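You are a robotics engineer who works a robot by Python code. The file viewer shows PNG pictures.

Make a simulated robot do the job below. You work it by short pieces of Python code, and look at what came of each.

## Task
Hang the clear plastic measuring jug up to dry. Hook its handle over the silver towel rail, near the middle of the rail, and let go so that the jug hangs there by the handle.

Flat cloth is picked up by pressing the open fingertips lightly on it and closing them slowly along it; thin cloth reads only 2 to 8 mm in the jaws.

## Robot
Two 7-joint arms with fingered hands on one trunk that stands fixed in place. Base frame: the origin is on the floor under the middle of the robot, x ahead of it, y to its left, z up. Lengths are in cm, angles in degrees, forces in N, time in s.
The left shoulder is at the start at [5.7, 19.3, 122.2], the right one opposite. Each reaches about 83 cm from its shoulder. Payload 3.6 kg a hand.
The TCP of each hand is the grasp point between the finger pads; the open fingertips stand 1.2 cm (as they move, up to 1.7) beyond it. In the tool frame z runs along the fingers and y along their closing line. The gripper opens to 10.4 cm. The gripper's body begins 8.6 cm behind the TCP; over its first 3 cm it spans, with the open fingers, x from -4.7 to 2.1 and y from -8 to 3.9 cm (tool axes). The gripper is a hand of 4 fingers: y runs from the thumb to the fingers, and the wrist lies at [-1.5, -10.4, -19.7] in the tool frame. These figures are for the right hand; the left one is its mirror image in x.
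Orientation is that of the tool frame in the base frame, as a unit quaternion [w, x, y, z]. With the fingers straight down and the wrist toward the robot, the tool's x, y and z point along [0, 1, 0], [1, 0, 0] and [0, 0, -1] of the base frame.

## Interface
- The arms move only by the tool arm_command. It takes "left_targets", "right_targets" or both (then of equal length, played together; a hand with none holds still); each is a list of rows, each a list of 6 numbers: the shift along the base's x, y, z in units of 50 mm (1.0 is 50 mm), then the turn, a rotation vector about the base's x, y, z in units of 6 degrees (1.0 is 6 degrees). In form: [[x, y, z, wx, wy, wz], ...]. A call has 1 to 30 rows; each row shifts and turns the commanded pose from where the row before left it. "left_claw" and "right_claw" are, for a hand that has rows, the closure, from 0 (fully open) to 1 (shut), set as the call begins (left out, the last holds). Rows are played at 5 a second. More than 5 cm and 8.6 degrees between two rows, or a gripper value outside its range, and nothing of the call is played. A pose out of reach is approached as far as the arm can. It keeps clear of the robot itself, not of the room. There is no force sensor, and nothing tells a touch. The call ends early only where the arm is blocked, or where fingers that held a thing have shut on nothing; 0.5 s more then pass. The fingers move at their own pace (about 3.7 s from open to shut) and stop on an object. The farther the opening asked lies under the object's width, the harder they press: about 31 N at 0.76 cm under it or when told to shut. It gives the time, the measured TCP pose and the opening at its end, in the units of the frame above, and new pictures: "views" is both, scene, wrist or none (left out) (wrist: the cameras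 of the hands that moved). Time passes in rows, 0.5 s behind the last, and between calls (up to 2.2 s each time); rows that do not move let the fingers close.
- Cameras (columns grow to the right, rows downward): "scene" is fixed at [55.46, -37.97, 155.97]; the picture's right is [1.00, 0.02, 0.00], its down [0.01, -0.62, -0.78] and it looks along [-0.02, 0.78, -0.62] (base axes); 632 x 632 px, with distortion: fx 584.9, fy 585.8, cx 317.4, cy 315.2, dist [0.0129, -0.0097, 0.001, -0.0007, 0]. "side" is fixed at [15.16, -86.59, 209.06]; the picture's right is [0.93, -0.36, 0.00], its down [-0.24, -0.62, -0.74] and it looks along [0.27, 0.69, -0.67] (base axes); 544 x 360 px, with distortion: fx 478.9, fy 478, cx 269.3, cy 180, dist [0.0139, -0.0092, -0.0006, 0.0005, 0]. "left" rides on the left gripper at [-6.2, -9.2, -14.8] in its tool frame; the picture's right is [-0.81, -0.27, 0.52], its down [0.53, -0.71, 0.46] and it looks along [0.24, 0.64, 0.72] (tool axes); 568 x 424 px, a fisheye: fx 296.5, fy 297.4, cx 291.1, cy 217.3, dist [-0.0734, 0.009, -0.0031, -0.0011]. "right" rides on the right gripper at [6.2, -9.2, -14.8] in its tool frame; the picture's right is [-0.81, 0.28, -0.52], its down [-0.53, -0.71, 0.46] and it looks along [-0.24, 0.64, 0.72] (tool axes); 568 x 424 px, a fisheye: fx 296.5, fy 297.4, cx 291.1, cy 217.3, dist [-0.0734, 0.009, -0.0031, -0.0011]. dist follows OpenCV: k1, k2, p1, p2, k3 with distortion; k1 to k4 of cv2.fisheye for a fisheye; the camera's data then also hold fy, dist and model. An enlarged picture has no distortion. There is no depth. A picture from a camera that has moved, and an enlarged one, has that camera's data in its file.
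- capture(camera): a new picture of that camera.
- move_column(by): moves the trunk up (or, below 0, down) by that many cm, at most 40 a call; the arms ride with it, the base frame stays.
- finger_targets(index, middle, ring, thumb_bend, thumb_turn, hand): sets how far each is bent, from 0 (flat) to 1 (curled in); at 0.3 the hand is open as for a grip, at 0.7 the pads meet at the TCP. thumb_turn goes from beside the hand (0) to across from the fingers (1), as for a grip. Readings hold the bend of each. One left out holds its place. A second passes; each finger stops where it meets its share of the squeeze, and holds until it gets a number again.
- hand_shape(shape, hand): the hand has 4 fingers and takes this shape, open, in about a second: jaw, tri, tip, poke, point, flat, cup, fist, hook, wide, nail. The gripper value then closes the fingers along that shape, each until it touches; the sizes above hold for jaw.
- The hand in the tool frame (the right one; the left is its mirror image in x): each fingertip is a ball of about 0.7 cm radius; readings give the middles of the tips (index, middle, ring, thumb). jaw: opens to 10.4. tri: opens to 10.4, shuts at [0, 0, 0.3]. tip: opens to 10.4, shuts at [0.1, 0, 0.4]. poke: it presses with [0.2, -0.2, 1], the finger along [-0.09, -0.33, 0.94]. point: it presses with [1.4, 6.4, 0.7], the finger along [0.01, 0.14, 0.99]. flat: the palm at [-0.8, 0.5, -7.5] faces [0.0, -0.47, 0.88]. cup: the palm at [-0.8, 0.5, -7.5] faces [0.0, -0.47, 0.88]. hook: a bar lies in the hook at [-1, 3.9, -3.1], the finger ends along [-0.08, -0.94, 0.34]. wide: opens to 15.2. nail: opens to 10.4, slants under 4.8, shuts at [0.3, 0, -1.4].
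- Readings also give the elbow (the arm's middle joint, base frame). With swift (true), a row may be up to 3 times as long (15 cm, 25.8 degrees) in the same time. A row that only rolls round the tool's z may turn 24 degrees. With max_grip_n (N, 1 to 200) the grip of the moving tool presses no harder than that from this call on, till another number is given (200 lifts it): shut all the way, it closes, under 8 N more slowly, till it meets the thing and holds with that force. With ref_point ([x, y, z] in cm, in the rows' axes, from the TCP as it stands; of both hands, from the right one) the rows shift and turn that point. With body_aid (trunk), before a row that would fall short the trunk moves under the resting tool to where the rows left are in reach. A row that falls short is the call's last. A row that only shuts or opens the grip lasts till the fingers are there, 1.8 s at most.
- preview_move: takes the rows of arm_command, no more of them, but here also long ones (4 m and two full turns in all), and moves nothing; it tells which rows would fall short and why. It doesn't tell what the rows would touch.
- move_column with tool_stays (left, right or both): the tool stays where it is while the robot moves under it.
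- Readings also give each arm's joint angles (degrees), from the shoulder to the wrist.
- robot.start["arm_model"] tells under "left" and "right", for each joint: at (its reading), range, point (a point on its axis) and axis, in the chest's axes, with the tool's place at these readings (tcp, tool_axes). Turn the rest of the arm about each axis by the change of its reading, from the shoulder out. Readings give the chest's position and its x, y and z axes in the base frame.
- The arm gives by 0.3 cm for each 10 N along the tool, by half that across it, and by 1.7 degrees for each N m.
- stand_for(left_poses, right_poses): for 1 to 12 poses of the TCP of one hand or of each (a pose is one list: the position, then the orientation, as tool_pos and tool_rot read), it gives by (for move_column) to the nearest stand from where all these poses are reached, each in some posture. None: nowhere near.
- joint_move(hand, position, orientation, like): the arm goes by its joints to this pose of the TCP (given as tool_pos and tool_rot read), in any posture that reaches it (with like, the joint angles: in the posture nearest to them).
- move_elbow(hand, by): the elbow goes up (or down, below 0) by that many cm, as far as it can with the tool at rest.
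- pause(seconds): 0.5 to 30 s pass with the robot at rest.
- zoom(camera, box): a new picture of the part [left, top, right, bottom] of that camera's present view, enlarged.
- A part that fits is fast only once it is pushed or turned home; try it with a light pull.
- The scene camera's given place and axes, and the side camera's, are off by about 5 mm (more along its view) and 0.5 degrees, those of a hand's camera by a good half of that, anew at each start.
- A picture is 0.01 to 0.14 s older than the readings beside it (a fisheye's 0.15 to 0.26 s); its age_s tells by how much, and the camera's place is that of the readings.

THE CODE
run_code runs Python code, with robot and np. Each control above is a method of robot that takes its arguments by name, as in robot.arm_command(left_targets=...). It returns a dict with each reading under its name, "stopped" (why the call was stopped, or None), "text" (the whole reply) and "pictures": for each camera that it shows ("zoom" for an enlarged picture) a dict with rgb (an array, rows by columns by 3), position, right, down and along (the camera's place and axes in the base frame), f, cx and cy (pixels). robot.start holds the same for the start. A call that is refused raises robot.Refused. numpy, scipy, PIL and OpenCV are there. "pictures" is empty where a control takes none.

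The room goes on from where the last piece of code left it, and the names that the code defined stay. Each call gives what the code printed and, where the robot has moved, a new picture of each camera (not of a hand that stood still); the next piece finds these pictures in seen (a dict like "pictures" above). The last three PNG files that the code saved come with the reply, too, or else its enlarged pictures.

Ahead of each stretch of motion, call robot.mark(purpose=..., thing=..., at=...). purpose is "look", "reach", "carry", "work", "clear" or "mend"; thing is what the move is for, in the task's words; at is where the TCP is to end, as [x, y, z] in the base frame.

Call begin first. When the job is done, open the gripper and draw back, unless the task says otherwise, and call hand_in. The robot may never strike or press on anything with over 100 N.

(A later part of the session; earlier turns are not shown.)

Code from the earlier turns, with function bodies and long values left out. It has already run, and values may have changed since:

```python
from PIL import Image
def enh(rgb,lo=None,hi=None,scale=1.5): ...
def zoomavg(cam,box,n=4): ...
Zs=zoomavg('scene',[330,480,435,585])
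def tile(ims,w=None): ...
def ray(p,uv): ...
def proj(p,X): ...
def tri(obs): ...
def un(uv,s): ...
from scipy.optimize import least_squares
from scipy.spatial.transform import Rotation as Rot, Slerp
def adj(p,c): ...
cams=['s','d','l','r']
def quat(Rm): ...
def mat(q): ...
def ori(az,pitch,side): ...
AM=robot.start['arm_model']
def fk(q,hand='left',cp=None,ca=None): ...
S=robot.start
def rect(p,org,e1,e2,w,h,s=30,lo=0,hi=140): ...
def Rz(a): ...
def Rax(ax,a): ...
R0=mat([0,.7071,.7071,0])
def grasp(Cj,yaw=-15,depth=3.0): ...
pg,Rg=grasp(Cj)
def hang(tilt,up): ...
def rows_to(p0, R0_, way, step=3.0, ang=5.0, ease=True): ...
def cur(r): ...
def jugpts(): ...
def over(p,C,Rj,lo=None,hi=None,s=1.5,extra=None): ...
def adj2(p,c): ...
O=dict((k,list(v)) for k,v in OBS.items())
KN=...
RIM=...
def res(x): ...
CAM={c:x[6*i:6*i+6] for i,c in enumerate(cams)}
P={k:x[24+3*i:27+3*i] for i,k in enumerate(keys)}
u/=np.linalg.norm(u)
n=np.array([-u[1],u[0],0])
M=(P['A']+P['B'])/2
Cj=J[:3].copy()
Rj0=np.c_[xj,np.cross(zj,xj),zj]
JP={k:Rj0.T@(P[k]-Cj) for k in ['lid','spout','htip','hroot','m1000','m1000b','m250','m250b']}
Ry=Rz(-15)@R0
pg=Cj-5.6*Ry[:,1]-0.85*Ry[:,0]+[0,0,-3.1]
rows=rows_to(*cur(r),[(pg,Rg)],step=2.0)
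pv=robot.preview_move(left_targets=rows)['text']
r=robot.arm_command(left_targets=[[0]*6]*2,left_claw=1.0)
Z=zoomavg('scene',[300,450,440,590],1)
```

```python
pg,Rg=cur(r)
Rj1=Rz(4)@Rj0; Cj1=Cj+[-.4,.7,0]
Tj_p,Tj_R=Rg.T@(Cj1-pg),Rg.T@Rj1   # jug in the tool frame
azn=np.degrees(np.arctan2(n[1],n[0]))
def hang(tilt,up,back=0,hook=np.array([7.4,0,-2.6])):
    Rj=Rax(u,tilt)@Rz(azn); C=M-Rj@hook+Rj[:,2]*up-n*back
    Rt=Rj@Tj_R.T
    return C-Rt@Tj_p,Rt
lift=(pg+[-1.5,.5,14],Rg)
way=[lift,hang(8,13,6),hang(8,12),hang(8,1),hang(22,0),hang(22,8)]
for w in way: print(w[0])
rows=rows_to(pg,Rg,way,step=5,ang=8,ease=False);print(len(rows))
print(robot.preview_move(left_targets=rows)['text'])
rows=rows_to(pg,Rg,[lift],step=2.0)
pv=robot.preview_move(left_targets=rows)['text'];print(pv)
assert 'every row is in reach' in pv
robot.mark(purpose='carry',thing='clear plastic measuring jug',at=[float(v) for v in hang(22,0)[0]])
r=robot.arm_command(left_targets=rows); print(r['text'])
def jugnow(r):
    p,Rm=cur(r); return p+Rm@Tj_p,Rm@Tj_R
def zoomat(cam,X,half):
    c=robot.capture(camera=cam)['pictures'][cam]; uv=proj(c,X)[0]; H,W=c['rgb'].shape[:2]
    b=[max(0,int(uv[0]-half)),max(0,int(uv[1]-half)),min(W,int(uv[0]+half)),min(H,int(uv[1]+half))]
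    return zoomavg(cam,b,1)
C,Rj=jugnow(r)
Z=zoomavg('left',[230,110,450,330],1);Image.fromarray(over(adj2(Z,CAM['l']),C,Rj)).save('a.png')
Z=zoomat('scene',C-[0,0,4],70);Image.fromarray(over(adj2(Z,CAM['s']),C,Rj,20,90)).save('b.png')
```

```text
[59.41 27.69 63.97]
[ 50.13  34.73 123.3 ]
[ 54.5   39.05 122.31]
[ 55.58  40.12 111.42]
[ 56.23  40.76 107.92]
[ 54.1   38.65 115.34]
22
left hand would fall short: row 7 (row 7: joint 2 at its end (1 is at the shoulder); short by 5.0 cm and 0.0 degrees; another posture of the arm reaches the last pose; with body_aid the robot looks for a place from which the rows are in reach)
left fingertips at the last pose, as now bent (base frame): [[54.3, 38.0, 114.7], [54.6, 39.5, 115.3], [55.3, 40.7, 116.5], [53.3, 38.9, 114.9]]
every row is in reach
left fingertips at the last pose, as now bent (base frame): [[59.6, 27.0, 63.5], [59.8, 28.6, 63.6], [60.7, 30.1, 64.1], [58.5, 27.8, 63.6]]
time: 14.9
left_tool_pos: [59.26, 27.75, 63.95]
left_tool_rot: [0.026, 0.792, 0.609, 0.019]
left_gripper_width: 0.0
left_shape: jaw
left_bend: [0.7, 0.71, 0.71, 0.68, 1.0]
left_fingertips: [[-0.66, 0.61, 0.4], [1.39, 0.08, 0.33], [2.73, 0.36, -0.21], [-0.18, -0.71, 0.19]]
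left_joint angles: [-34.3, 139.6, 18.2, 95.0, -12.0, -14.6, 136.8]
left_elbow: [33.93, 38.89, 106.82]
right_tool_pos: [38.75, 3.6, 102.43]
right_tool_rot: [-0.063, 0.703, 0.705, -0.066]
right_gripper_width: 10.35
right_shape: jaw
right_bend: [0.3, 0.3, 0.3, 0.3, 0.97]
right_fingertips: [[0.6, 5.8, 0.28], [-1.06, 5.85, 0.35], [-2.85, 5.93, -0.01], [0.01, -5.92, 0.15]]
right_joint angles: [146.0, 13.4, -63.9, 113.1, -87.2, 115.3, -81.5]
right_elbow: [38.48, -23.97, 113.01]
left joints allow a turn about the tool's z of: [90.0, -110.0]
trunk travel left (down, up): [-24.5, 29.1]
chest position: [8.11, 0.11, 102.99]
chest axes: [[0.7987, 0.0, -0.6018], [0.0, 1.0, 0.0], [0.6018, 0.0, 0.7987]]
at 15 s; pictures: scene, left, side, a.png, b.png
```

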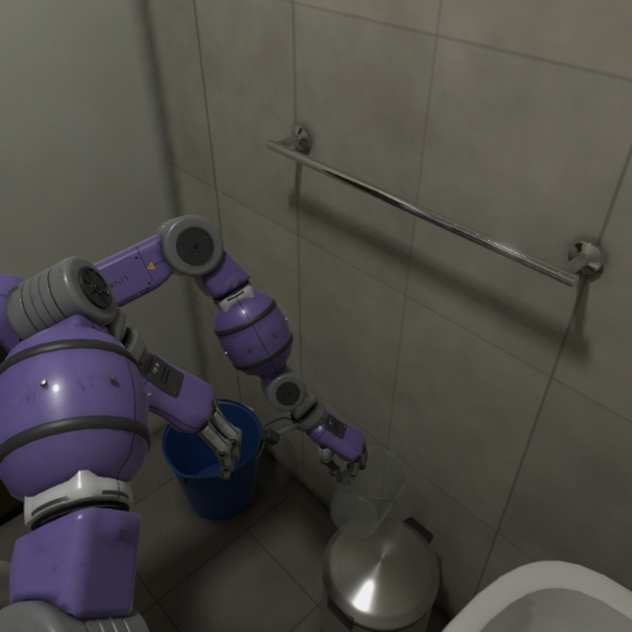

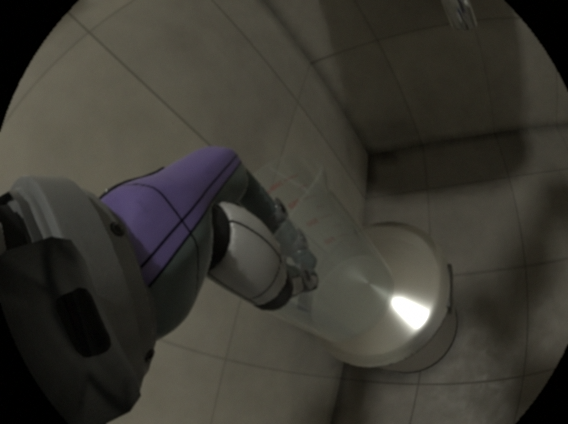

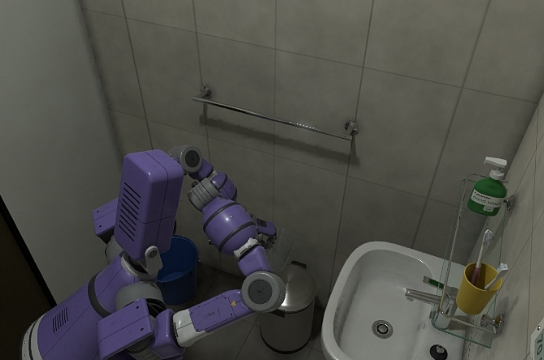

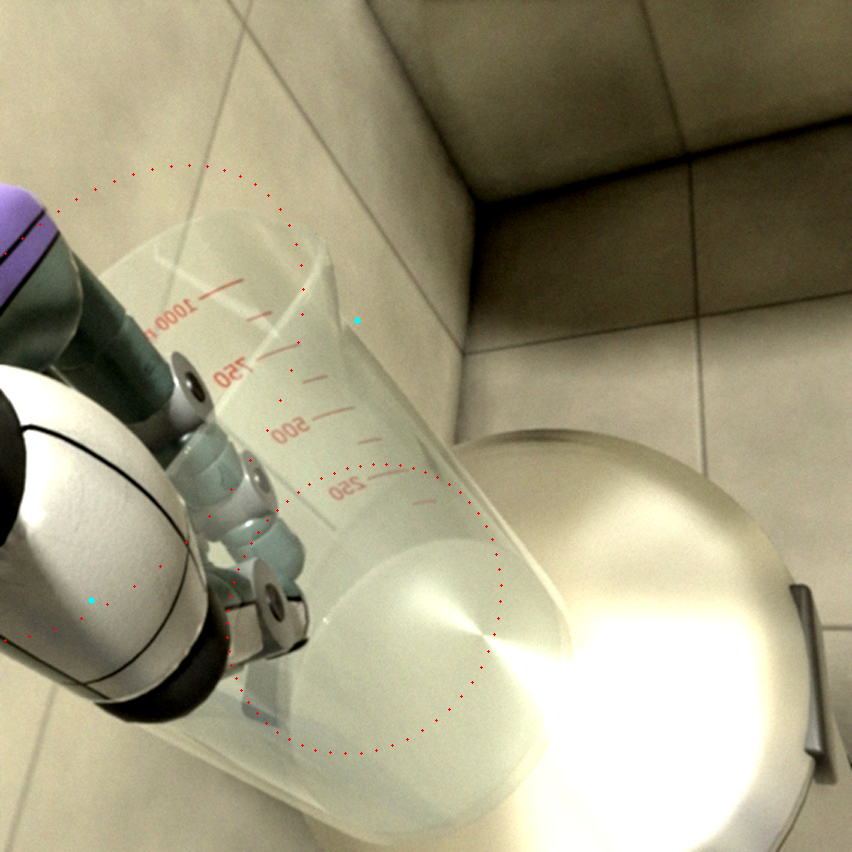

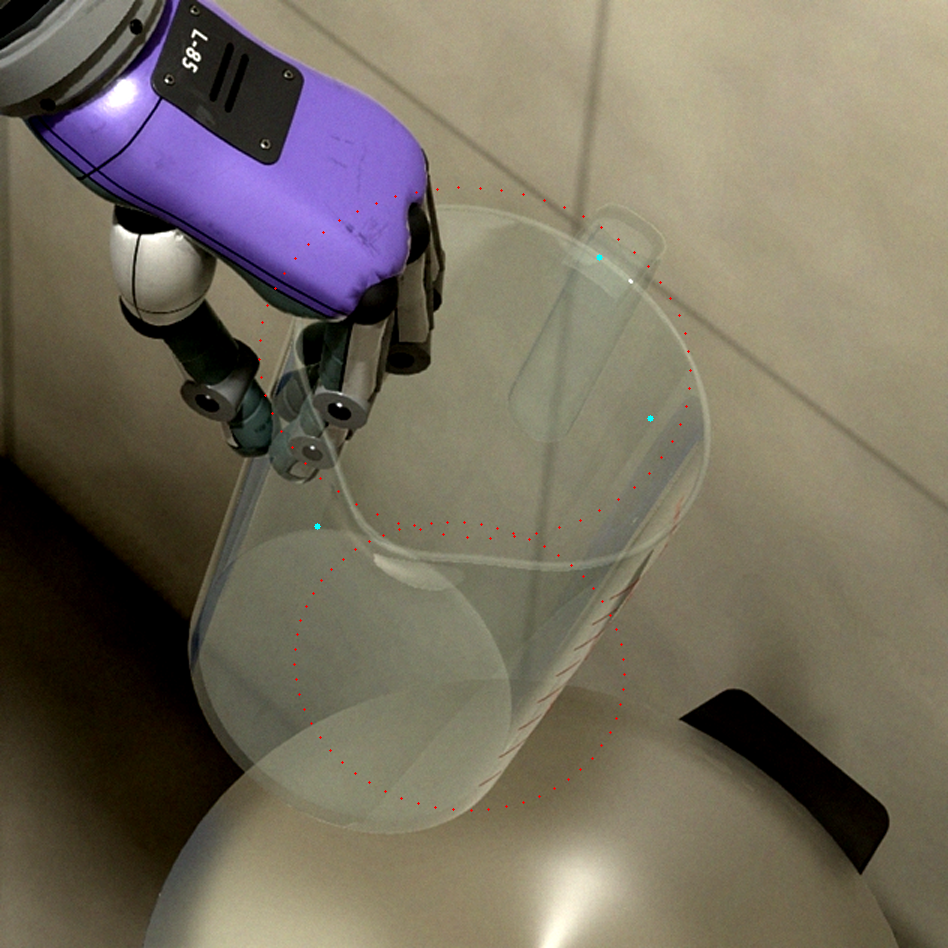

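```python
Za=zoomavg('left',[230,110,450,330],1); Zb=Z
Zc=zoomat('right',C-[0,0,4],55)
def fitjug(C0,R0_,pts,rims,prior=None):
    def f(x):
        C=C0+x[:3]; Rj=Rot.from_rotvec(x[3:]).as_matrix()@R0_; rr=[]
        for c,p,s,D in pts:
            q=adj2(p,CAM[c])
            for k,uv in D.items():
                o,d=ray(q,un(uv,s)); rr+=list(np.cross(C+Rj@JP[k]-o,d)/(.25 if k in('spout','htip') else .12))
        for c,p,s,L in rims:
            q=adj2(p,CAM[c]); t=np.radians(np.arange(0,360,.5)); X=C+np.c_[5.89*np.cos(t),5.89*np.sin(t),0*t]@Rj.T
            for uv in L:
                o,d=ray(q,un(uv,s)); e=np.cross(X-o,d); i=np.argmin((e**2).sum(1)); tg=X[(i+1)%720]-X[i-1]; nn=np.cross(tg,d); rr.append((X[i]-o)@nn/np.linalg.norm(nn)/.12)
        return np.array(rr)
    so=least_squares(f,np.zeros(6),loss='soft_l1'); print('cost',so.cost,len(so.fun))
    return C0+so.x[:3],Rot.from_rotvec(so.x[3:]).as_matrix()@R0_
C2,R2=fitjug(C,Rj,[('l',Za,1.5,{'m1000':(243,280),'m1000b':(200,298),'m250':(408,470),'m250b':(369,478),'spout':(324,243)}),('s',Zb,1.5,{'htip':(530,434),'hroot':(594,273),'spout':(378,540)})],
 [('s',Zb,1.5,[(460,208),(540,225),(660,312),(707,430),(680,522),(570,566)]),('l',Za,1.5,[(105,277),(160,236),(220,213)])])
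p,Rm=cur(r); Tj_p,Tj_R=Rm.T@(C2-p),Rm.T@R2
print(C2,R2,np.degrees(Rot.from_matrix(R2@Rj.T).as_rotvec()),Tj_p,Tj_R,'tcp in jug',R2.T@(p-C2),sep='\n')
print((np.array(r['left_fingertips'])-Tj_p)@Tj_R)
Image.fromarray(over(adj2(Za,CAM['l']),C2,R2)).save('a.png')
Image.fromarray(over(adj2(Zb,CAM['s']),C2,R2,20,90)).save('b.png')
Image.fromarray(over(adj2(Zc,CAM['r']),C2,R2,20,100)).save('c.png')
for a in [(5,13,6),(5,12),(5,1),(22,0),(22,8)]:
    p_,R_=hang(*a);print(a,p_,R_[:,2],R_[:,1],'wrist',p_+R_@[1.5,-10.4,-19.7])
```

```text
cost 7.3383078604324865 33
[65.35 27.98 65.72]
[[ 0.53 -0.81  0.27]
 [ 0.84  0.55  0.  ]
 [-0.15  0.22  0.96]]
[ 1.83 16.91  7.45]
[ 1.79  5.93 -1.39]
[[ 0.94  0.32  0.07]
 [ 0.29 -0.9   0.32]
 [ 0.17 -0.28 -0.95]]
tcp in jug
[-3.15  4.4  -3.32]
[[-3.53  3.52 -3.55]
 [-1.76  4.68 -3.51]
 [-0.5   5.01 -2.82]
 [-3.49  4.93 -3.74]]
(5, 13, 6) [ 50.41  35.61 123.6 ] [ 0.37 -0.02 -0.93] [ 0.82 -0.46  0.34] wrist [ 35.23  42.23 138.56]
(5, 12) [ 54.74  39.89 122.6 ] [ 0.37 -0.02 -0.93] [ 0.82 -0.46  0.34] wrist [ 39.55  46.51 137.57]
(5, 1) [ 55.43  40.56 111.65] [ 0.37 -0.02 -0.93] [ 0.82 -0.46  0.34] wrist [ 40.24  47.18 126.61]
(22, 0) [ 56.15  41.28 107.67] [ 0.56  0.16 -0.81] [ 0.74 -0.54  0.4 ] wrist [ 38.04  45.02 120.18]
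(22, 8) [ 54.02  39.18 115.08] [ 0.56  0.16 -0.81] [ 0.74 -0.54  0.4 ] wrist [ 35.91  42.91 127.6 ]
at 15 s; pictures: a.png, b.png, c.png
```

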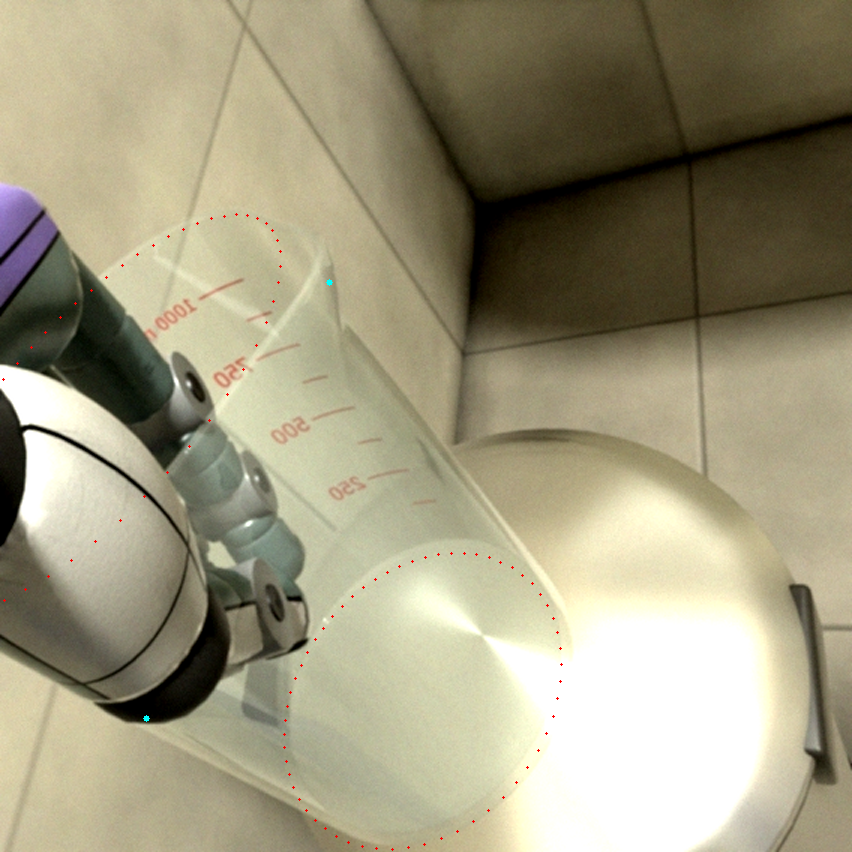

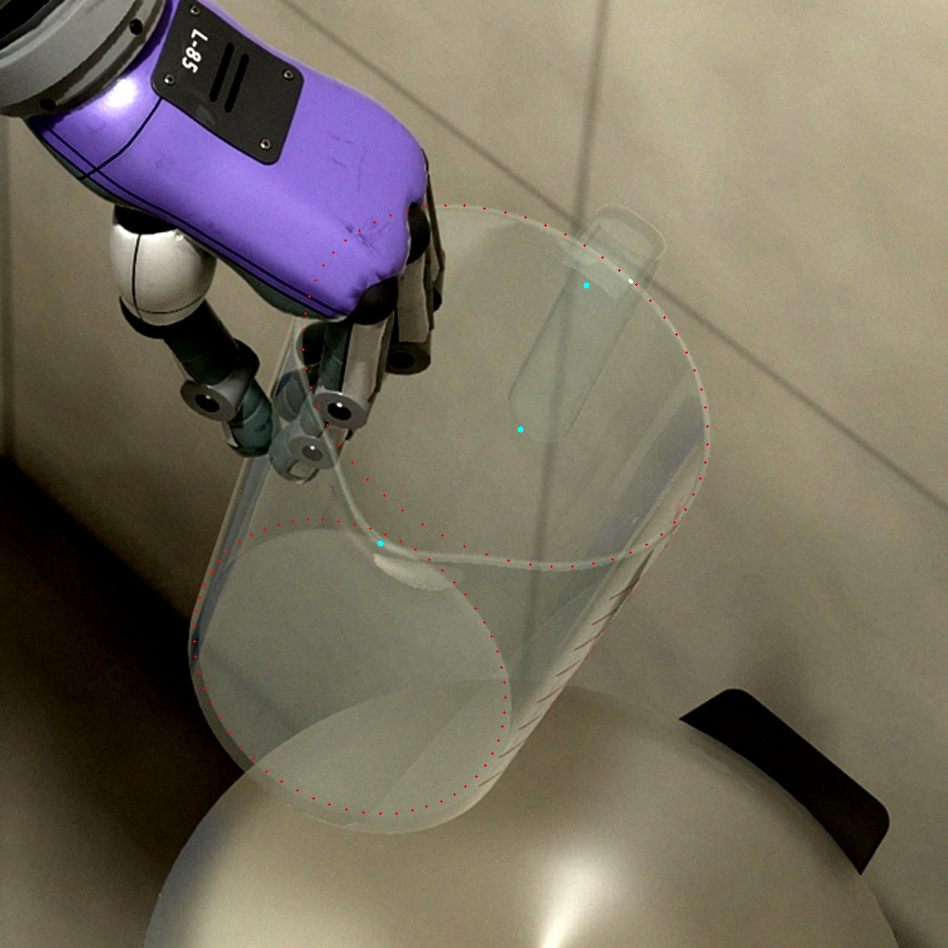

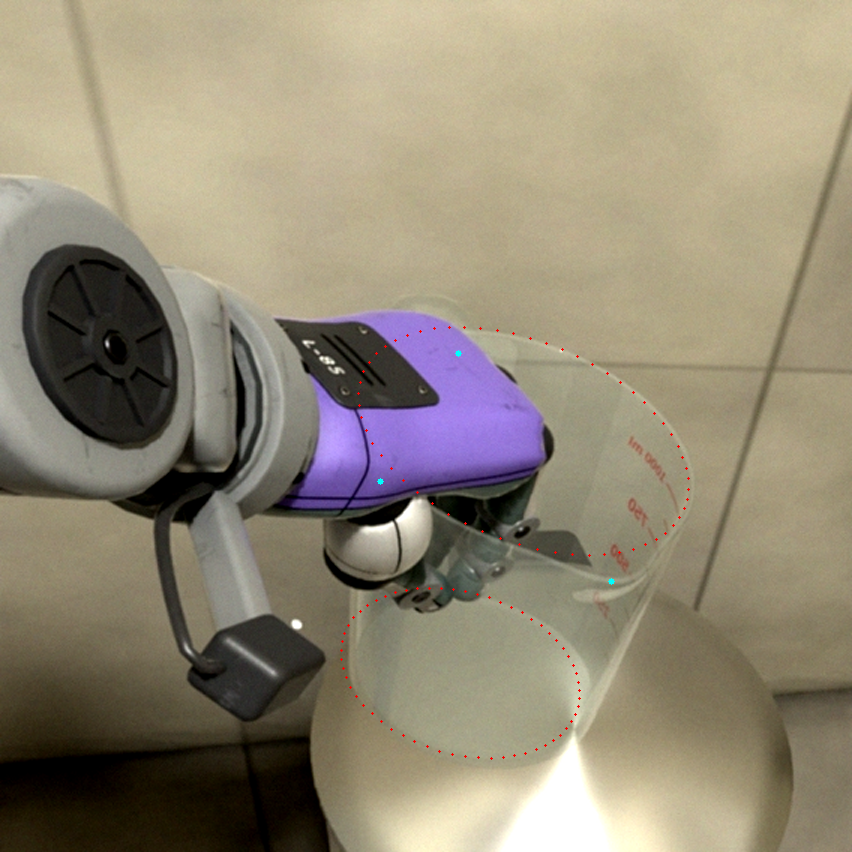

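```python
p,Rm=cur(r)
way=[hang(5,12.5,5),hang(5,12),hang(5,1),hang(24,0),hang(24,8)]
rows=rows_to(p,Rm,way,step=4,ang=8,ease=False);print(len(rows))
print(robot.preview_move(left_targets=rows)['text'])
rows=rows_to(p,Rm,way[:1],step=3);print(len(rows))
print(robot.preview_move(left_targets=rows)['text'])
lo,hi=np.array(AM['left']['range']).T
def ik(p,Rm,q0,cp,ca):
    def f(q):
        a,b,_=fk(q,'left',cp,ca); return np.r_[a-p,np.degrees(Rot.from_matrix(b@Rm.T).as_rotvec())*.5,(q-q0)*.003]
    so=least_squares(f,np.clip(q0,lo+.1,hi-.1),bounds=(lo,hi)); return so.x,np.linalg.norm(so.fun[:6])
for st,dz in [(r,0),(S,20)]:
    q=np.array(r['left_joint angles']); pp,RR=p+[0,0,dz],Rm
    for i,row in enumerate(rows_to(pp,RR,way,step=4,ang=8,ease=False)):
        pp=pp+np.array(row[:3])*5; RR=Rot.from_rotvec(np.radians(np.array(row[3:])*6)).as_matrix()@RR
        q,e=ik(pp,RR,q,st['chest position'],st['chest axes'])
        if i%2==0: print(pp,q.round(),round(e,2),fk(q,'left',st['chest position'],st['chest axes'])[2][3])
    print()
```

```text
24
every row is in reach
left fingertips at the last pose, as now bent (base frame): [[54.3, 38.3, 114.2], [54.6, 40.1, 115.0], [55.1, 41.0, 116.1], [53.4, 39.3, 114.0]]
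23
every row is in reach
left fingertips at the last pose, as now bent (base frame): [[51.6, 35.5, 122.8], [52.0, 37.4, 123.0], [52.6, 38.5, 123.8], [50.6, 36.5, 122.6]]
[57.78 27.78 71.42] [-17. 140.   9. 106.  -9. -13. 136.] 0.0 [ 30.99  39.04 113.7 ]
[55.39 28.06 84.84] [ 11. 145.  -4. 117.  -6.  -3. 138.] 0.0 [ 23.32  37.53 123.4 ]
[53.66 28.63 96.22] [ 30. 147.  -7. 116. -18.  13. 153.] 0.0 [ 15.56  36.64 127.27]
[ 52.48  29.48 105.59] [ 41. 147.  -5. 109. -18.  28. 154.] 0.0 [ 10.93  36.56 127.96]
[ 51.74  30.63 112.94] [ 44. 147.  -2.  99. -16.  40. 152.] 0.0 [  9.2   36.58 127.97]
[ 51.35  32.07 118.29] [ 45. 146.   1.  90. -15.  49. 149.] 0.0 [  9.04  36.82 127.81]
[ 51.19  33.82 121.66] [ 44. 144.   3.  82. -14.  54. 145.] 0.0 [  9.45  37.4  127.42]
[ 51.16  35.87 123.06] [ 44. 142.   4.  78. -15.  57. 141.] 0.0 [  9.76  38.47 126.63]
[ 54.87  40.02 122.2 ] [ 33. 139.   8.  65. -13.  61. 135.] 0.0 [ 14.18  39.48 125.4 ]
[ 55.3   40.44 113.44] [ 39. 132.   1.  83. -18.  47. 133.] 0.0 [ 12.04  42.41 122.9 ]
[ 56.05  41.18 108.26] [ 45. 128.  -7.  97. -26.  28. 128.] 0.0 [  9.88  44.11 121.01]
[ 55.55  40.69 109.54] [ 50. 130. -11. 103. -29.  21. 127.] 0.0 [  8.14  43.55 121.66]

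[57.15 27.84 91.04] [-37. 141.  13.  97. -10. -10. 138.] 0.0 [ 28.54  38.2  132.28]
[ 54.09  28.57 103.12] [-10. 142.   1. 111.  -9.  -4. 137.] 0.0 [ 21.49  38.64 141.13]
[ 52.3   29.94 112.38] [  8. 142.  -5. 114.  -9.   6. 137.] 0.0 [ 14.84  38.73 145.04]
[ 51.45  31.89 118.81] [ 18. 140.  -8. 111. -10.  15. 135.] 0.0 [ 10.5   39.51 145.68]
[ 51.18  34.33 122.35] [ 24. 136.  -9. 107. -12.  22. 131.] 0.0 [  8.25  41.15 144.54]
[ 52.54  37.98 122.99] [ 23. 130.  -8.  99. -14.  27. 126.] 0.0 [  8.68  43.37 142.07]
[ 55.14  40.28 118.41] [ 13. 124.  -3.  94. -15.  25. 120.] 0.0 [ 11.56  45.1  139.  ]
[ 55.59  40.73 110.49] [  6. 116.  -2.  98. -19.  14. 114.] 0.0 [ 12.38  47.28 134.61]
[ 56.27  41.4  107.34] [  5. 110.  -3. 105. -28.  -3. 104.] 0.0 [ 11.62  48.72 131.19]
[ 53.96  39.11 114.65] [ 21. 121. -14. 113. -22.  -2. 109.] 0.0 [  8.98  46.28 137.8 ]
at 15 s; pictures: scene, side
```

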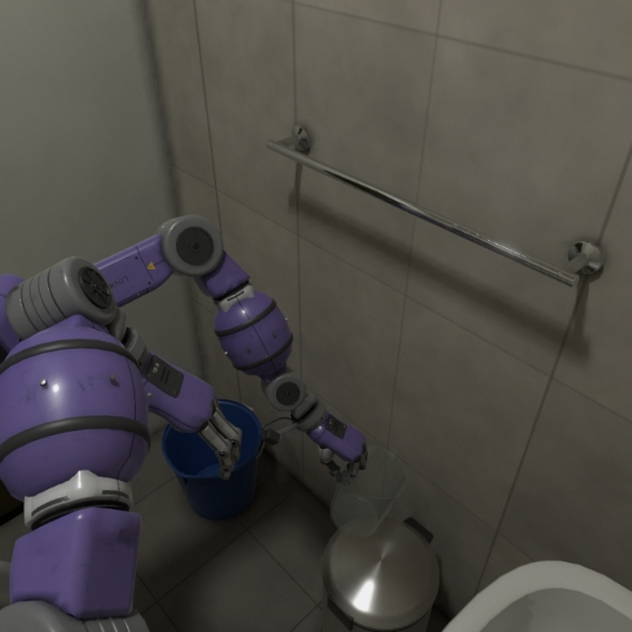

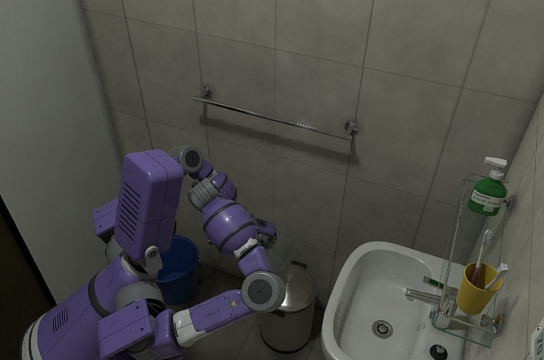

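```python
rows=rows_to(p,Rm,[hang(5,12.5,6)],step=3)
pv=robot.preview_move(left_targets=rows)['text'];print(pv)
assert 'every row is in reach' in pv
robot.mark(purpose='carry',thing='clear plastic measuring jug',at=[float(v) for v in hang(22,0)[0]])
r=robot.arm_command(left_targets=rows); print(r['text'])
C,Rj=jugnow(r)
railp=M+np.arange(-30,31,2)[:,None]*u
Za=zoomavg('left',[230,110,450,330],1);Image.fromarray(over(adj2(Za,CAM['l']),C,Rj,extra=railp)).save('a.png')
Zb=zoomat('scene',C+[2,2,-6],80);Image.fromarray(over(adj2(Zb,CAM['s']),C,Rj,50,140,extra=railp)).save('b.png')
Zc=zoomat('side',C+[2,2,-6],38);Image.fromarray(over(adj2(Zc,CAM['d']),C,Rj,50,140,s=2.5,extra=railp)).save('c.png')
```

```text
every row is in reach
left fingertips at the last pose, as now bent (base frame): [[50.7, 34.6, 122.8], [51.1, 36.6, 123.0], [51.8, 37.7, 123.8], [49.8, 35.6, 122.6]]
time: 19.8
left_tool_pos: [50.36, 35.41, 123.23]
left_tool_rot: [0.108, 0.841, 0.507, 0.157]
left_gripper_width: 0.0
left_shape: jaw
left_bend: [0.7, 0.71, 0.71, 0.68, 1.0]
left_fingertips: [[-0.55, 0.49, 0.4], [1.13, 0.22, 0.33], [2.68, 0.46, -0.17], [-0.06, -0.65, 0.13]]
left_joint angles: [45.2, 138.0, 8.7, 79.6, -21.7, 57.8, 146.0]
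left_elbow: [9.14, 39.75, 125.16]
right_tool_pos: [38.74, 3.62, 102.42]
right_tool_rot: [-0.063, 0.703, 0.705, -0.065]
right_gripper_width: 10.35
right_shape: jaw
right_bend: [0.3, 0.3, 0.3, 0.3, 0.97]
right_fingertips: [[0.6, 5.8, 0.28], [-1.06, 5.85, 0.35], [-2.85, 5.93, -0.01], [0.01, -5.92, 0.15]]
right_joint angles: [146.0, 13.3, -64.0, 113.1, -87.3, 115.3, -81.4]
right_elbow: [38.6, -24.01, 113.0]
left joints allow a turn about the tool's z of: [60.0, -20.0]
trunk travel left (down, up): [-24.5, 29.1]
chest position: [8.1, -0.02, 103.06]
chest axes: [[0.7989, 0.0, -0.6015], [0.0, 1.0, 0.0], [0.6015, 0.0, 0.7989]]
at 20 s; pictures: scene, left, side, a.png, b.png, c.png
```

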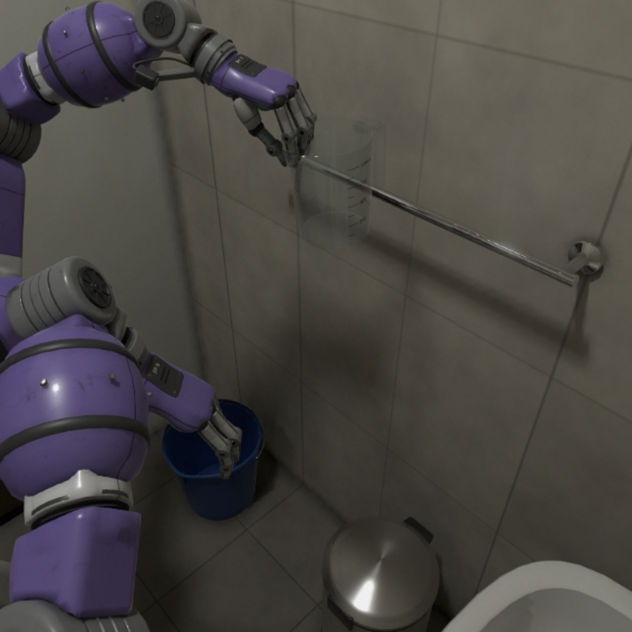

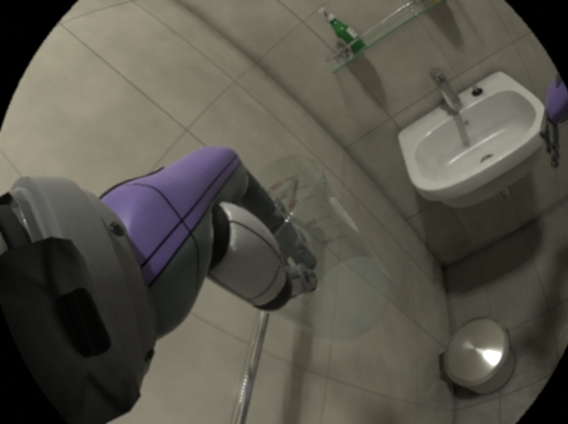

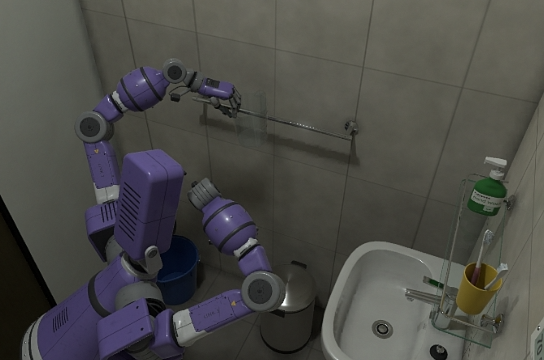

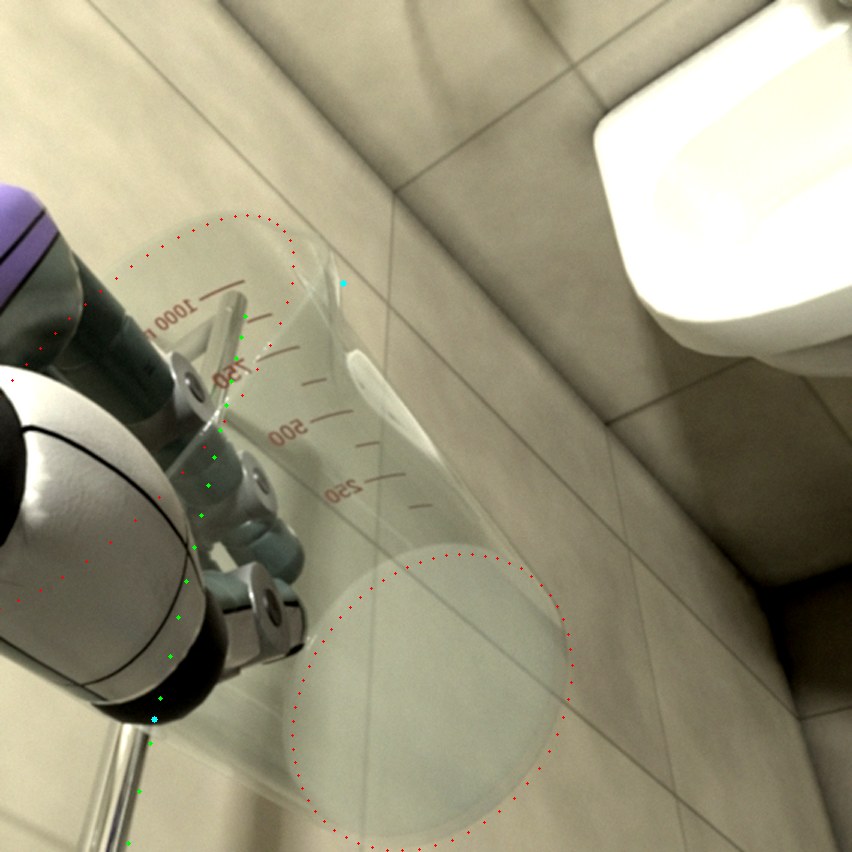

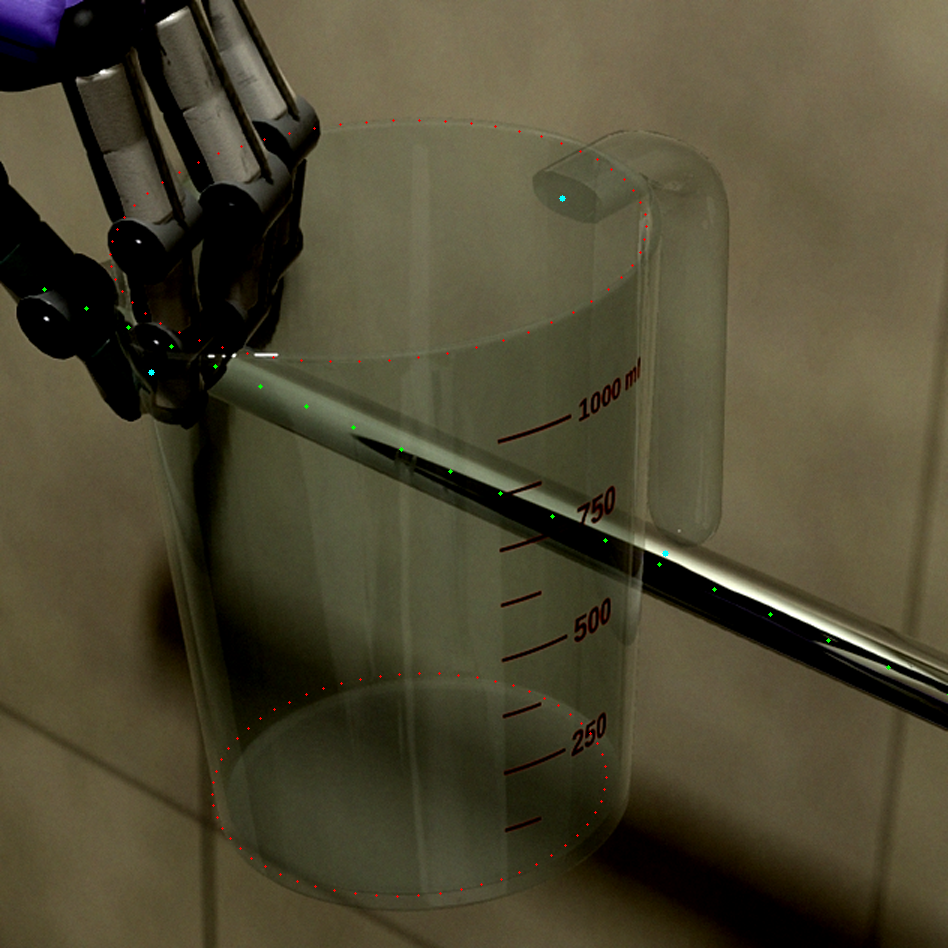

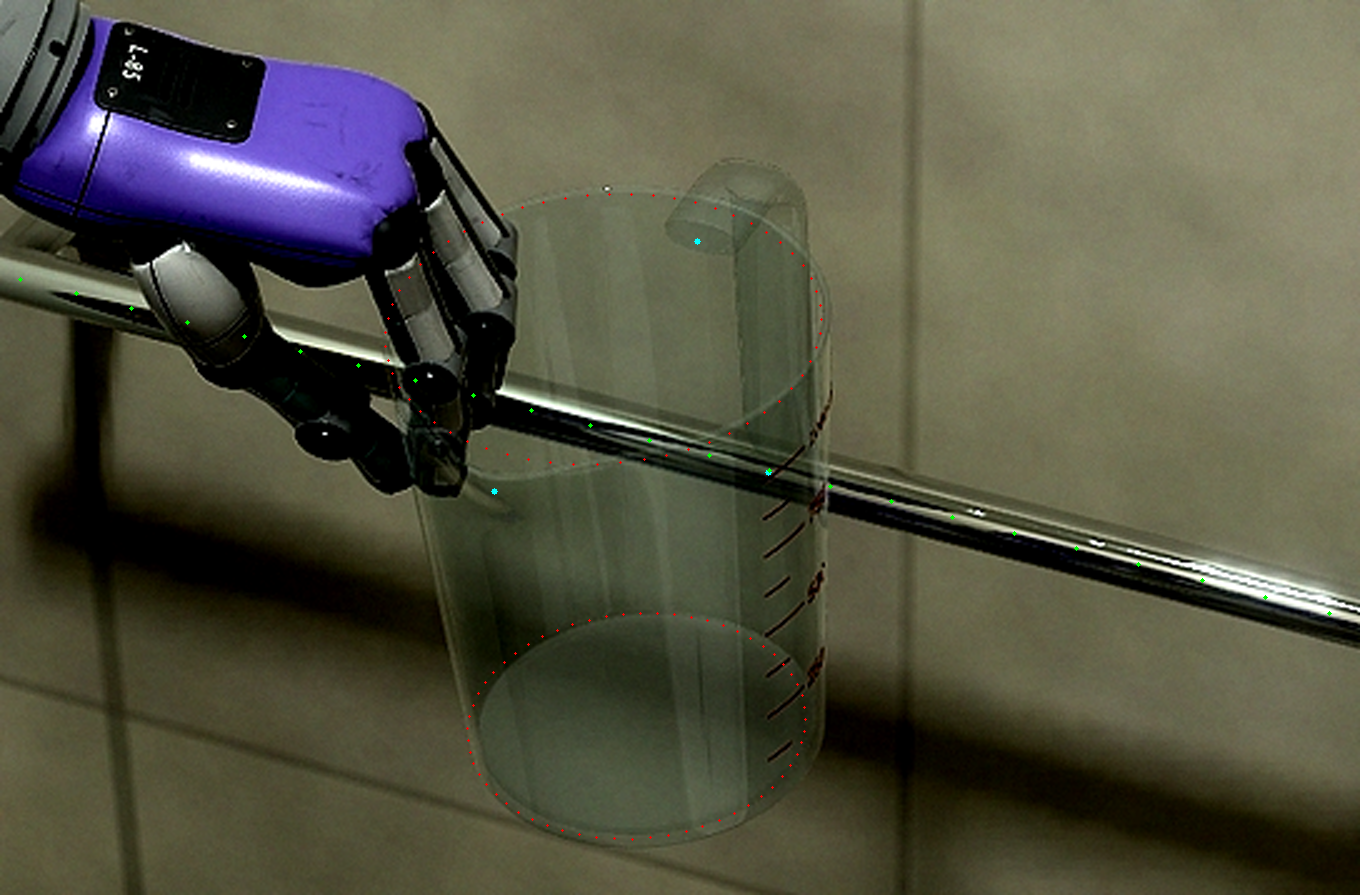

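```python
p,Rm=cur(r)
print(Rm.T@(Za['position']-p),Rm.T@Za['along']*100,Rm.T@Za['right']*100)
Ze=zoomavg('left',[195,295,323,423],1);Image.fromarray(over(adj2(Ze,CAM['l']),C,Rj,extra=railp)).save('a.png')
Zf=zoomavg('left',[250,150,370,270],1);Image.fromarray(over(adj2(Zf,CAM['l']),C,Rj,extra=railp)).save('c.png')
Zg=zoomavg('scene',[305,110,410,215],1);Image.fromarray(over(adj2(Zg,CAM['s']),C,Rj,65,115,extra=railp)).save('b.png')
```

```text
[ -6.17  -9.25 -14.88] [24.3  64.62 72.35] [-81.05 -27.45  51.75]
at 20 s; pictures: a.png, c.png, b.png
```

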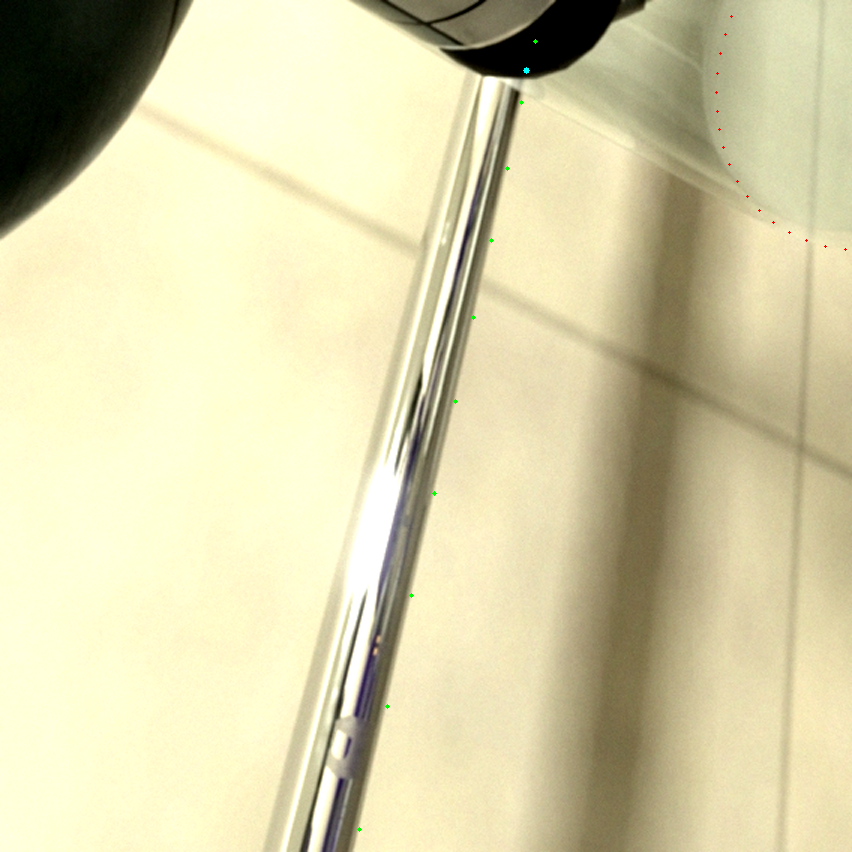

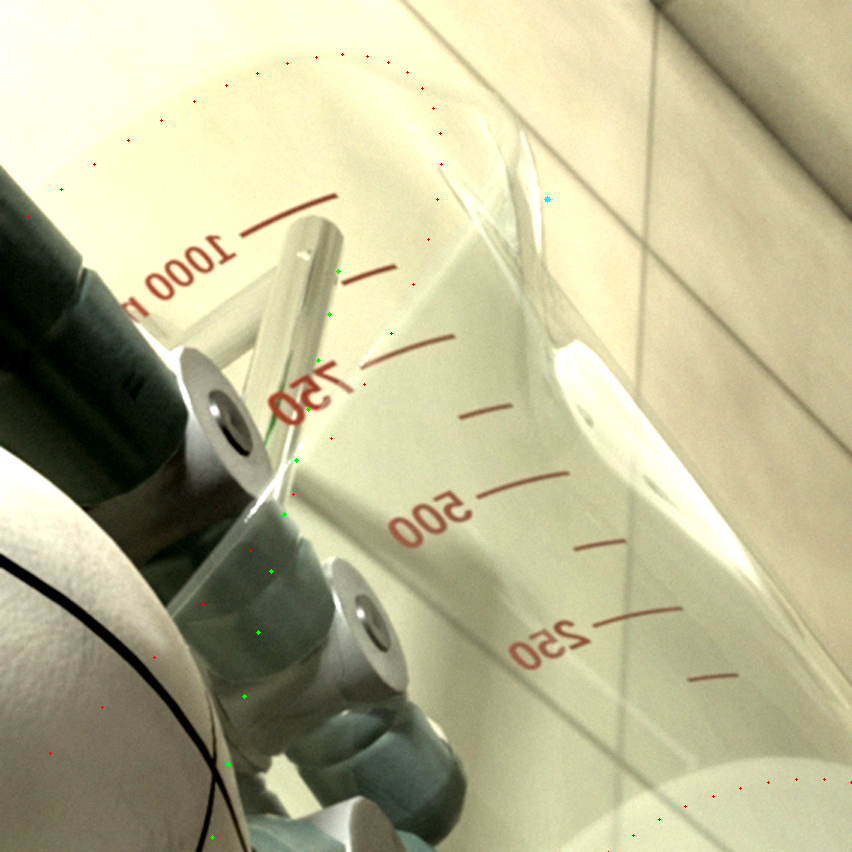

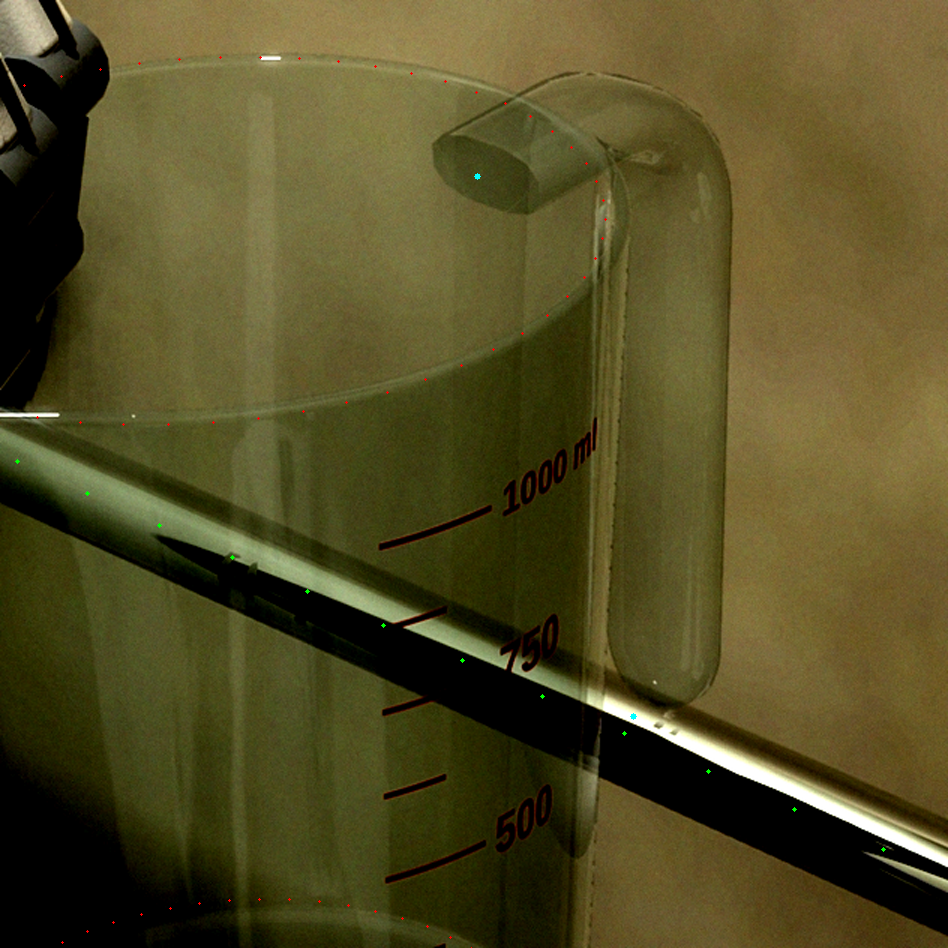

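```python
tips1=p+np.array(r['left_fingertips'])@Rm.T
jk=['spout','htip','hroot','m1000','m1000b','m250','m250b']; wk=[k for k in O if k not in jk]
O1={'m1000':[('l',Zf,un((337,196),1.5)),('s',Zb,un((498,441),1.5)),('d',Zc,un((765,478),2.5))],
'm1000b':[('l',Zf,un((242,235),1.5)),('s',Zb,un((571,416),1.5))],
'm250':[('l',Zf,un((683,609),1.5)),('s',Zb,un((504,773),1.5)),('d',Zc,un((768,718),2.5))],
'm250b':[('l',Zf,un((594,626),1.5)),('s',Zb,un((565,750),1.5))],
'hroot':[('s',Zg,un((485,174),1.5)),('d',Zc,un((700,236),2.5))],
'htip':[('s',Zg,un((664,700),1.5))]}
Ow={k:list(O[k]) for k in wk}; Ow['B'].append(('l',Zf,un((316,236),1.5)))
RIM1=[('s',Zg,1.5,[(120,68),(270,58),(440,74),(560,120),(625,215),(560,300),(400,383),(250,413)]),('d',Zc,2.5,[(520,208),(620,188),(720,199),(800,250),(828,320),(800,385),(740,428)])]
LINE=[('l',Ze,un((486,120),1.5)),('l',Ze,un((311,830),1.5)),('s',Zg,un((100,500),1.5)),('s',Zg,un((900,851),1.5))]
KN1=KN+[('l',Zf,un((410,780),1.5),tips1[0]),('d',Zc,un((388,468),2.5),tips1[3]),('d',Zc,un((437,470),2.5),tips1[0]),('s',Zb,un((178,395),1.5),tips1[0])]
hp={}
def hid(pic): return hp.setdefault(tuple(np.round(pic['position'],1)),len(hp))
for D in (O,O1,Ow):
    for v in D.values():
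        for c,pic,uv in v:
            if c in 'lr': hid(pic)
NH=len(hp);print(hp)
def unpack(x):
    i=0;o={}
    for nm,sz in [('cam',(4,6)),('hn',(NH,6)),('w',(len(wk),3)),('j',(len(jk),3)),('T',(2,6)),('r',(1,))]:
        m=int(np.prod(sz));o[nm]=x[i:i+m].reshape(sz);i+=m
    return o
X0=np.r_[np.ravel([CAM[c] for c in cams]),np.zeros(NH*6),np.ravel([P[k] for k in wk]),np.ravel([JP[k] for k in jk]),Cj,Rot.from_matrix(Rj0).as_rotvec(),C,Rot.from_matrix(Rj).as_rotvec(),5.89]
def res2(x):
    o=unpack(x); rr=[]; cache={}
    def cam(c,pic):
        if id(pic) not in cache:
            cc=o['cam'][cams.index(c)]+(o['hn'][hid(pic)] if c in 'lr' else 0); cache[id(pic)]=adj2(pic,cc)
        return cache[id(pic)]
    for i,c in enumerate(cams):
        s=1 if c in 'sd' else .6
        rr+=list(o['cam'][i]/(np.array([.35,.35,.6,.35,.35,.35])*s))
    rr+=list((o['hn']/[.08,.08,.08,.15,.15,.15]).ravel())
    W=dict(zip(wk,o['w'])); Jp=dict(zip(jk,o['j'])); T=[(t[:3],Rot.from_rotvec(t[3:]).as_matrix()) for t in o['T']]
    def pt(c,pic,uv,X,sg):
        oo,d=ray(cam(c,pic),uv); e=X-oo; rr.extend((e-d*(e@d))/sg)
    for k in wk:
        for c,pic,uv in Ow[k]: pt(c,pic,uv,W[k],.07)
    for (Cc,Rc),D,RM in zip(T,(O,O1),(RIM,RIM1)):
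        for k in jk:
            for c,pic,uv in D.get(k,[]): pt(c,pic,uv,Cc+Rc@Jp[k],{'spout':.2,'htip':.15,'hroot':.08}.get(k,.05))
        for c,pic,s,pts in RM:
            for uv in pts:
                oo,d=ray(cam(c,pic),un(uv,s)); X=oo+d*((Cc-oo)@Rc[:,2])/(d@Rc[:,2]); rr.append((np.linalg.norm(X-Cc)-o['r'][0])/.1)
    rr.append(Jp['hroot'][1]/.01)
    for c,pic,uv,X in KN1: pt(c,pic,uv,X,.15)
    for c,pic,uv in LINE:
        oo,d=ray(cam(c,pic),uv); nn=np.cross(d,W['B']-W['A']); rr.append((W['A']-oo)@nn/np.linalg.norm(nn)/.05)
    for k in ['A','Apost','Afl','Bpost','Bfl']: rr.append((W[k][2]-W['B'][2])/.05)
    return np.array(rr)
so=least_squares(res2,X0,loss='soft_l1',max_nfev=25); o=unpack(so.x);print(so.cost,len(so.fun))
for k,v in o.items(): print(k,v)
W=dict(zip(wk,o['w']));M2=(W['A']+W['B'])/2;u2=W['B']-W['A'];print(M2,np.linalg.norm(u2),np.degrees(np.arctan2(u2[0],-u2[1])),C,Rot.from_matrix(Rj).as_rotvec())
```

```text
{(np.float64(23.8), np.float64(31.9), np.float64(137.5)): 0, (np.float64(26.1), np.float64(9.8), np.float64(143.2)): 1, (np.float64(48.4), np.float64(23.4), np.float64(73.5)): 2, (np.float64(32.2), np.float64(10.0), np.float64(123.7)): 3, (np.float64(23.7), np.float64(31.9), np.float64(121.9)): 4, (np.float64(32.2), np.float64(9.9), np.float64(123.8)): 5, (np.float64(34.5), np.float64(34.6), np.float64(132.9)): 6}
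58.898674674736526 379
cam [[ 0.14  0.7  -0.55 -0.    0.05 -0.13]
 [-0.12  0.07 -0.4   0.01  0.34  0.05]
 [-0.7   0.01 -0.38 -0.03  0.04 -0.06]
 [-0.14  0.02  0.08 -0.02 -0.11 -0.15]]
hn [[-0.   -0.02 -0.02  0.12 -0.05  0.15]
 [-0.01 -0.01 -0.01  0.03 -0.05 -0.03]
 [-0.02  0.02 -0.03 -0.06 -0.08  0.05]
 [-0.    0.    0.01  0.01  0.04 -0.01]
 [-0.   -0.01  0.    0.11 -0.01 -0.04]
 [-0.    0.01 -0.   -0.05 -0.04 -0.03]
 [-0.    0.02  0.03 -0.49  0.63 -1.19]]
w [[ 67.86  25.64  38.78]
 [ 87.54  23.28 112.31]
 [ 90.    28.47 112.28]
 [ 90.91  29.37 112.28]
 [ 44.18  66.59 112.3 ]
 [ 49.43  69.01 112.31]
 [ 50.29  69.73 112.31]]
j [[ -6.78  -0.05  -0.41]
 [  9.18  -0.15 -11.86]
 [  5.79   0.    -1.26]
 [ -2.14  -5.45  -2.23]
 [ -0.42  -5.87  -2.3 ]
 [ -2.13  -5.07 -10.66]
 [ -0.52  -5.44 -10.74]]
T [[ 66.44  26.55  53.12  -0.04  -0.02   0.79]
 [ 55.42  34.55 126.73   0.02  -0.09   0.78]]
r [5.88]
[ 65.86  44.93 112.31] 61.27713341417594 45.03794739548376 [ 55.47  34.28 126.82] [ 0.04 -0.08  0.78]
at 20 s; pictures: none, as the robot has not moved
```

```python
CAM={c:o['cam'][i] for i,c in enumerate(cams)}
C1,R1=o['T'][1][:3],Rot.from_rotvec(o['T'][1][3:]).as_matrix()
C0,R00=o['T'][0][:3],Rot.from_rotvec(o['T'][0][3:]).as_matrix()
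def onplane(c,pic,uv,Cc,Rc):
    oo,d=ray(adj2(pic,CAM[c]),uv); X=oo+d*((Cc-oo)@Rc[:,1])/(d@Rc[:,1]); return Rc.T@(X-Cc)
for uv in [(485,174),(560,136),(600,118),(660,135),(680,200),(678.5,300),(666,600),(664,700)]: print(uv,onplane('s',Zg,un(uv,1.5),C1,R1))
for uv in [(609,205),(660,160),(700,260),(692,330),(685,393)]: print(uv,onplane('s',Zs,un(uv,1.5),C0,R00))
for uv in [(100,452),(100,548)]:
    oo,d=ray(adj2(Zg,CAM['s']),un(uv,1.5)); nn=np.cross(d,u2); print((M2-oo)@nn/np.linalg.norm(nn))
Zk=zoomavg('left',[435,310,525,400],1)
Image.fromarray(over(adj2(Zk,CAM['l']+o['hn'][6]),C1,R1,extra=[W['lid']])).save('a.png')
print(proj(adj2(Zk,CAM['l']),W['lid'])*1.5,proj(adj2(Zk,CAM['l']+o['hn'][6]),W['lid'])*1.5,Zk['f'])
print(R1)
```

```text
(485, 174) [ 5.69  0.   -1.25]
(560, 136) [ 7.33 -0.   -1.24]
(600, 118) [ 8.22 -0.   -1.28]
(660, 135) [ 9.56  0.   -2.02]
(680, 200) [10.01 -0.   -3.24]
(678.5, 300) [ 9.97  0.   -4.88]
(666, 600) [ 9.63  0.   -9.99]
(664, 700) [  9.57   0.   -11.81]
(609, 205) [ 5.83  0.   -1.29]
(660, 160) [ 7.64  0.   -1.43]
(700, 260) [ 9.64 -0.   -7.28]
(692, 330) [  9.6   -0.   -10.04]
(685, 393) [  9.58   0.   -12.6 ]
0.7707141102309508
-0.8837194691332324
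[[245.1 269.8]] [[213.87 269.91]] 602.2
[[ 0.71 -0.7  -0.08]
 [ 0.7   0.71 -0.05]
 [ 0.09 -0.02  1.  ]]
at 20 s; pictures: a.png
```

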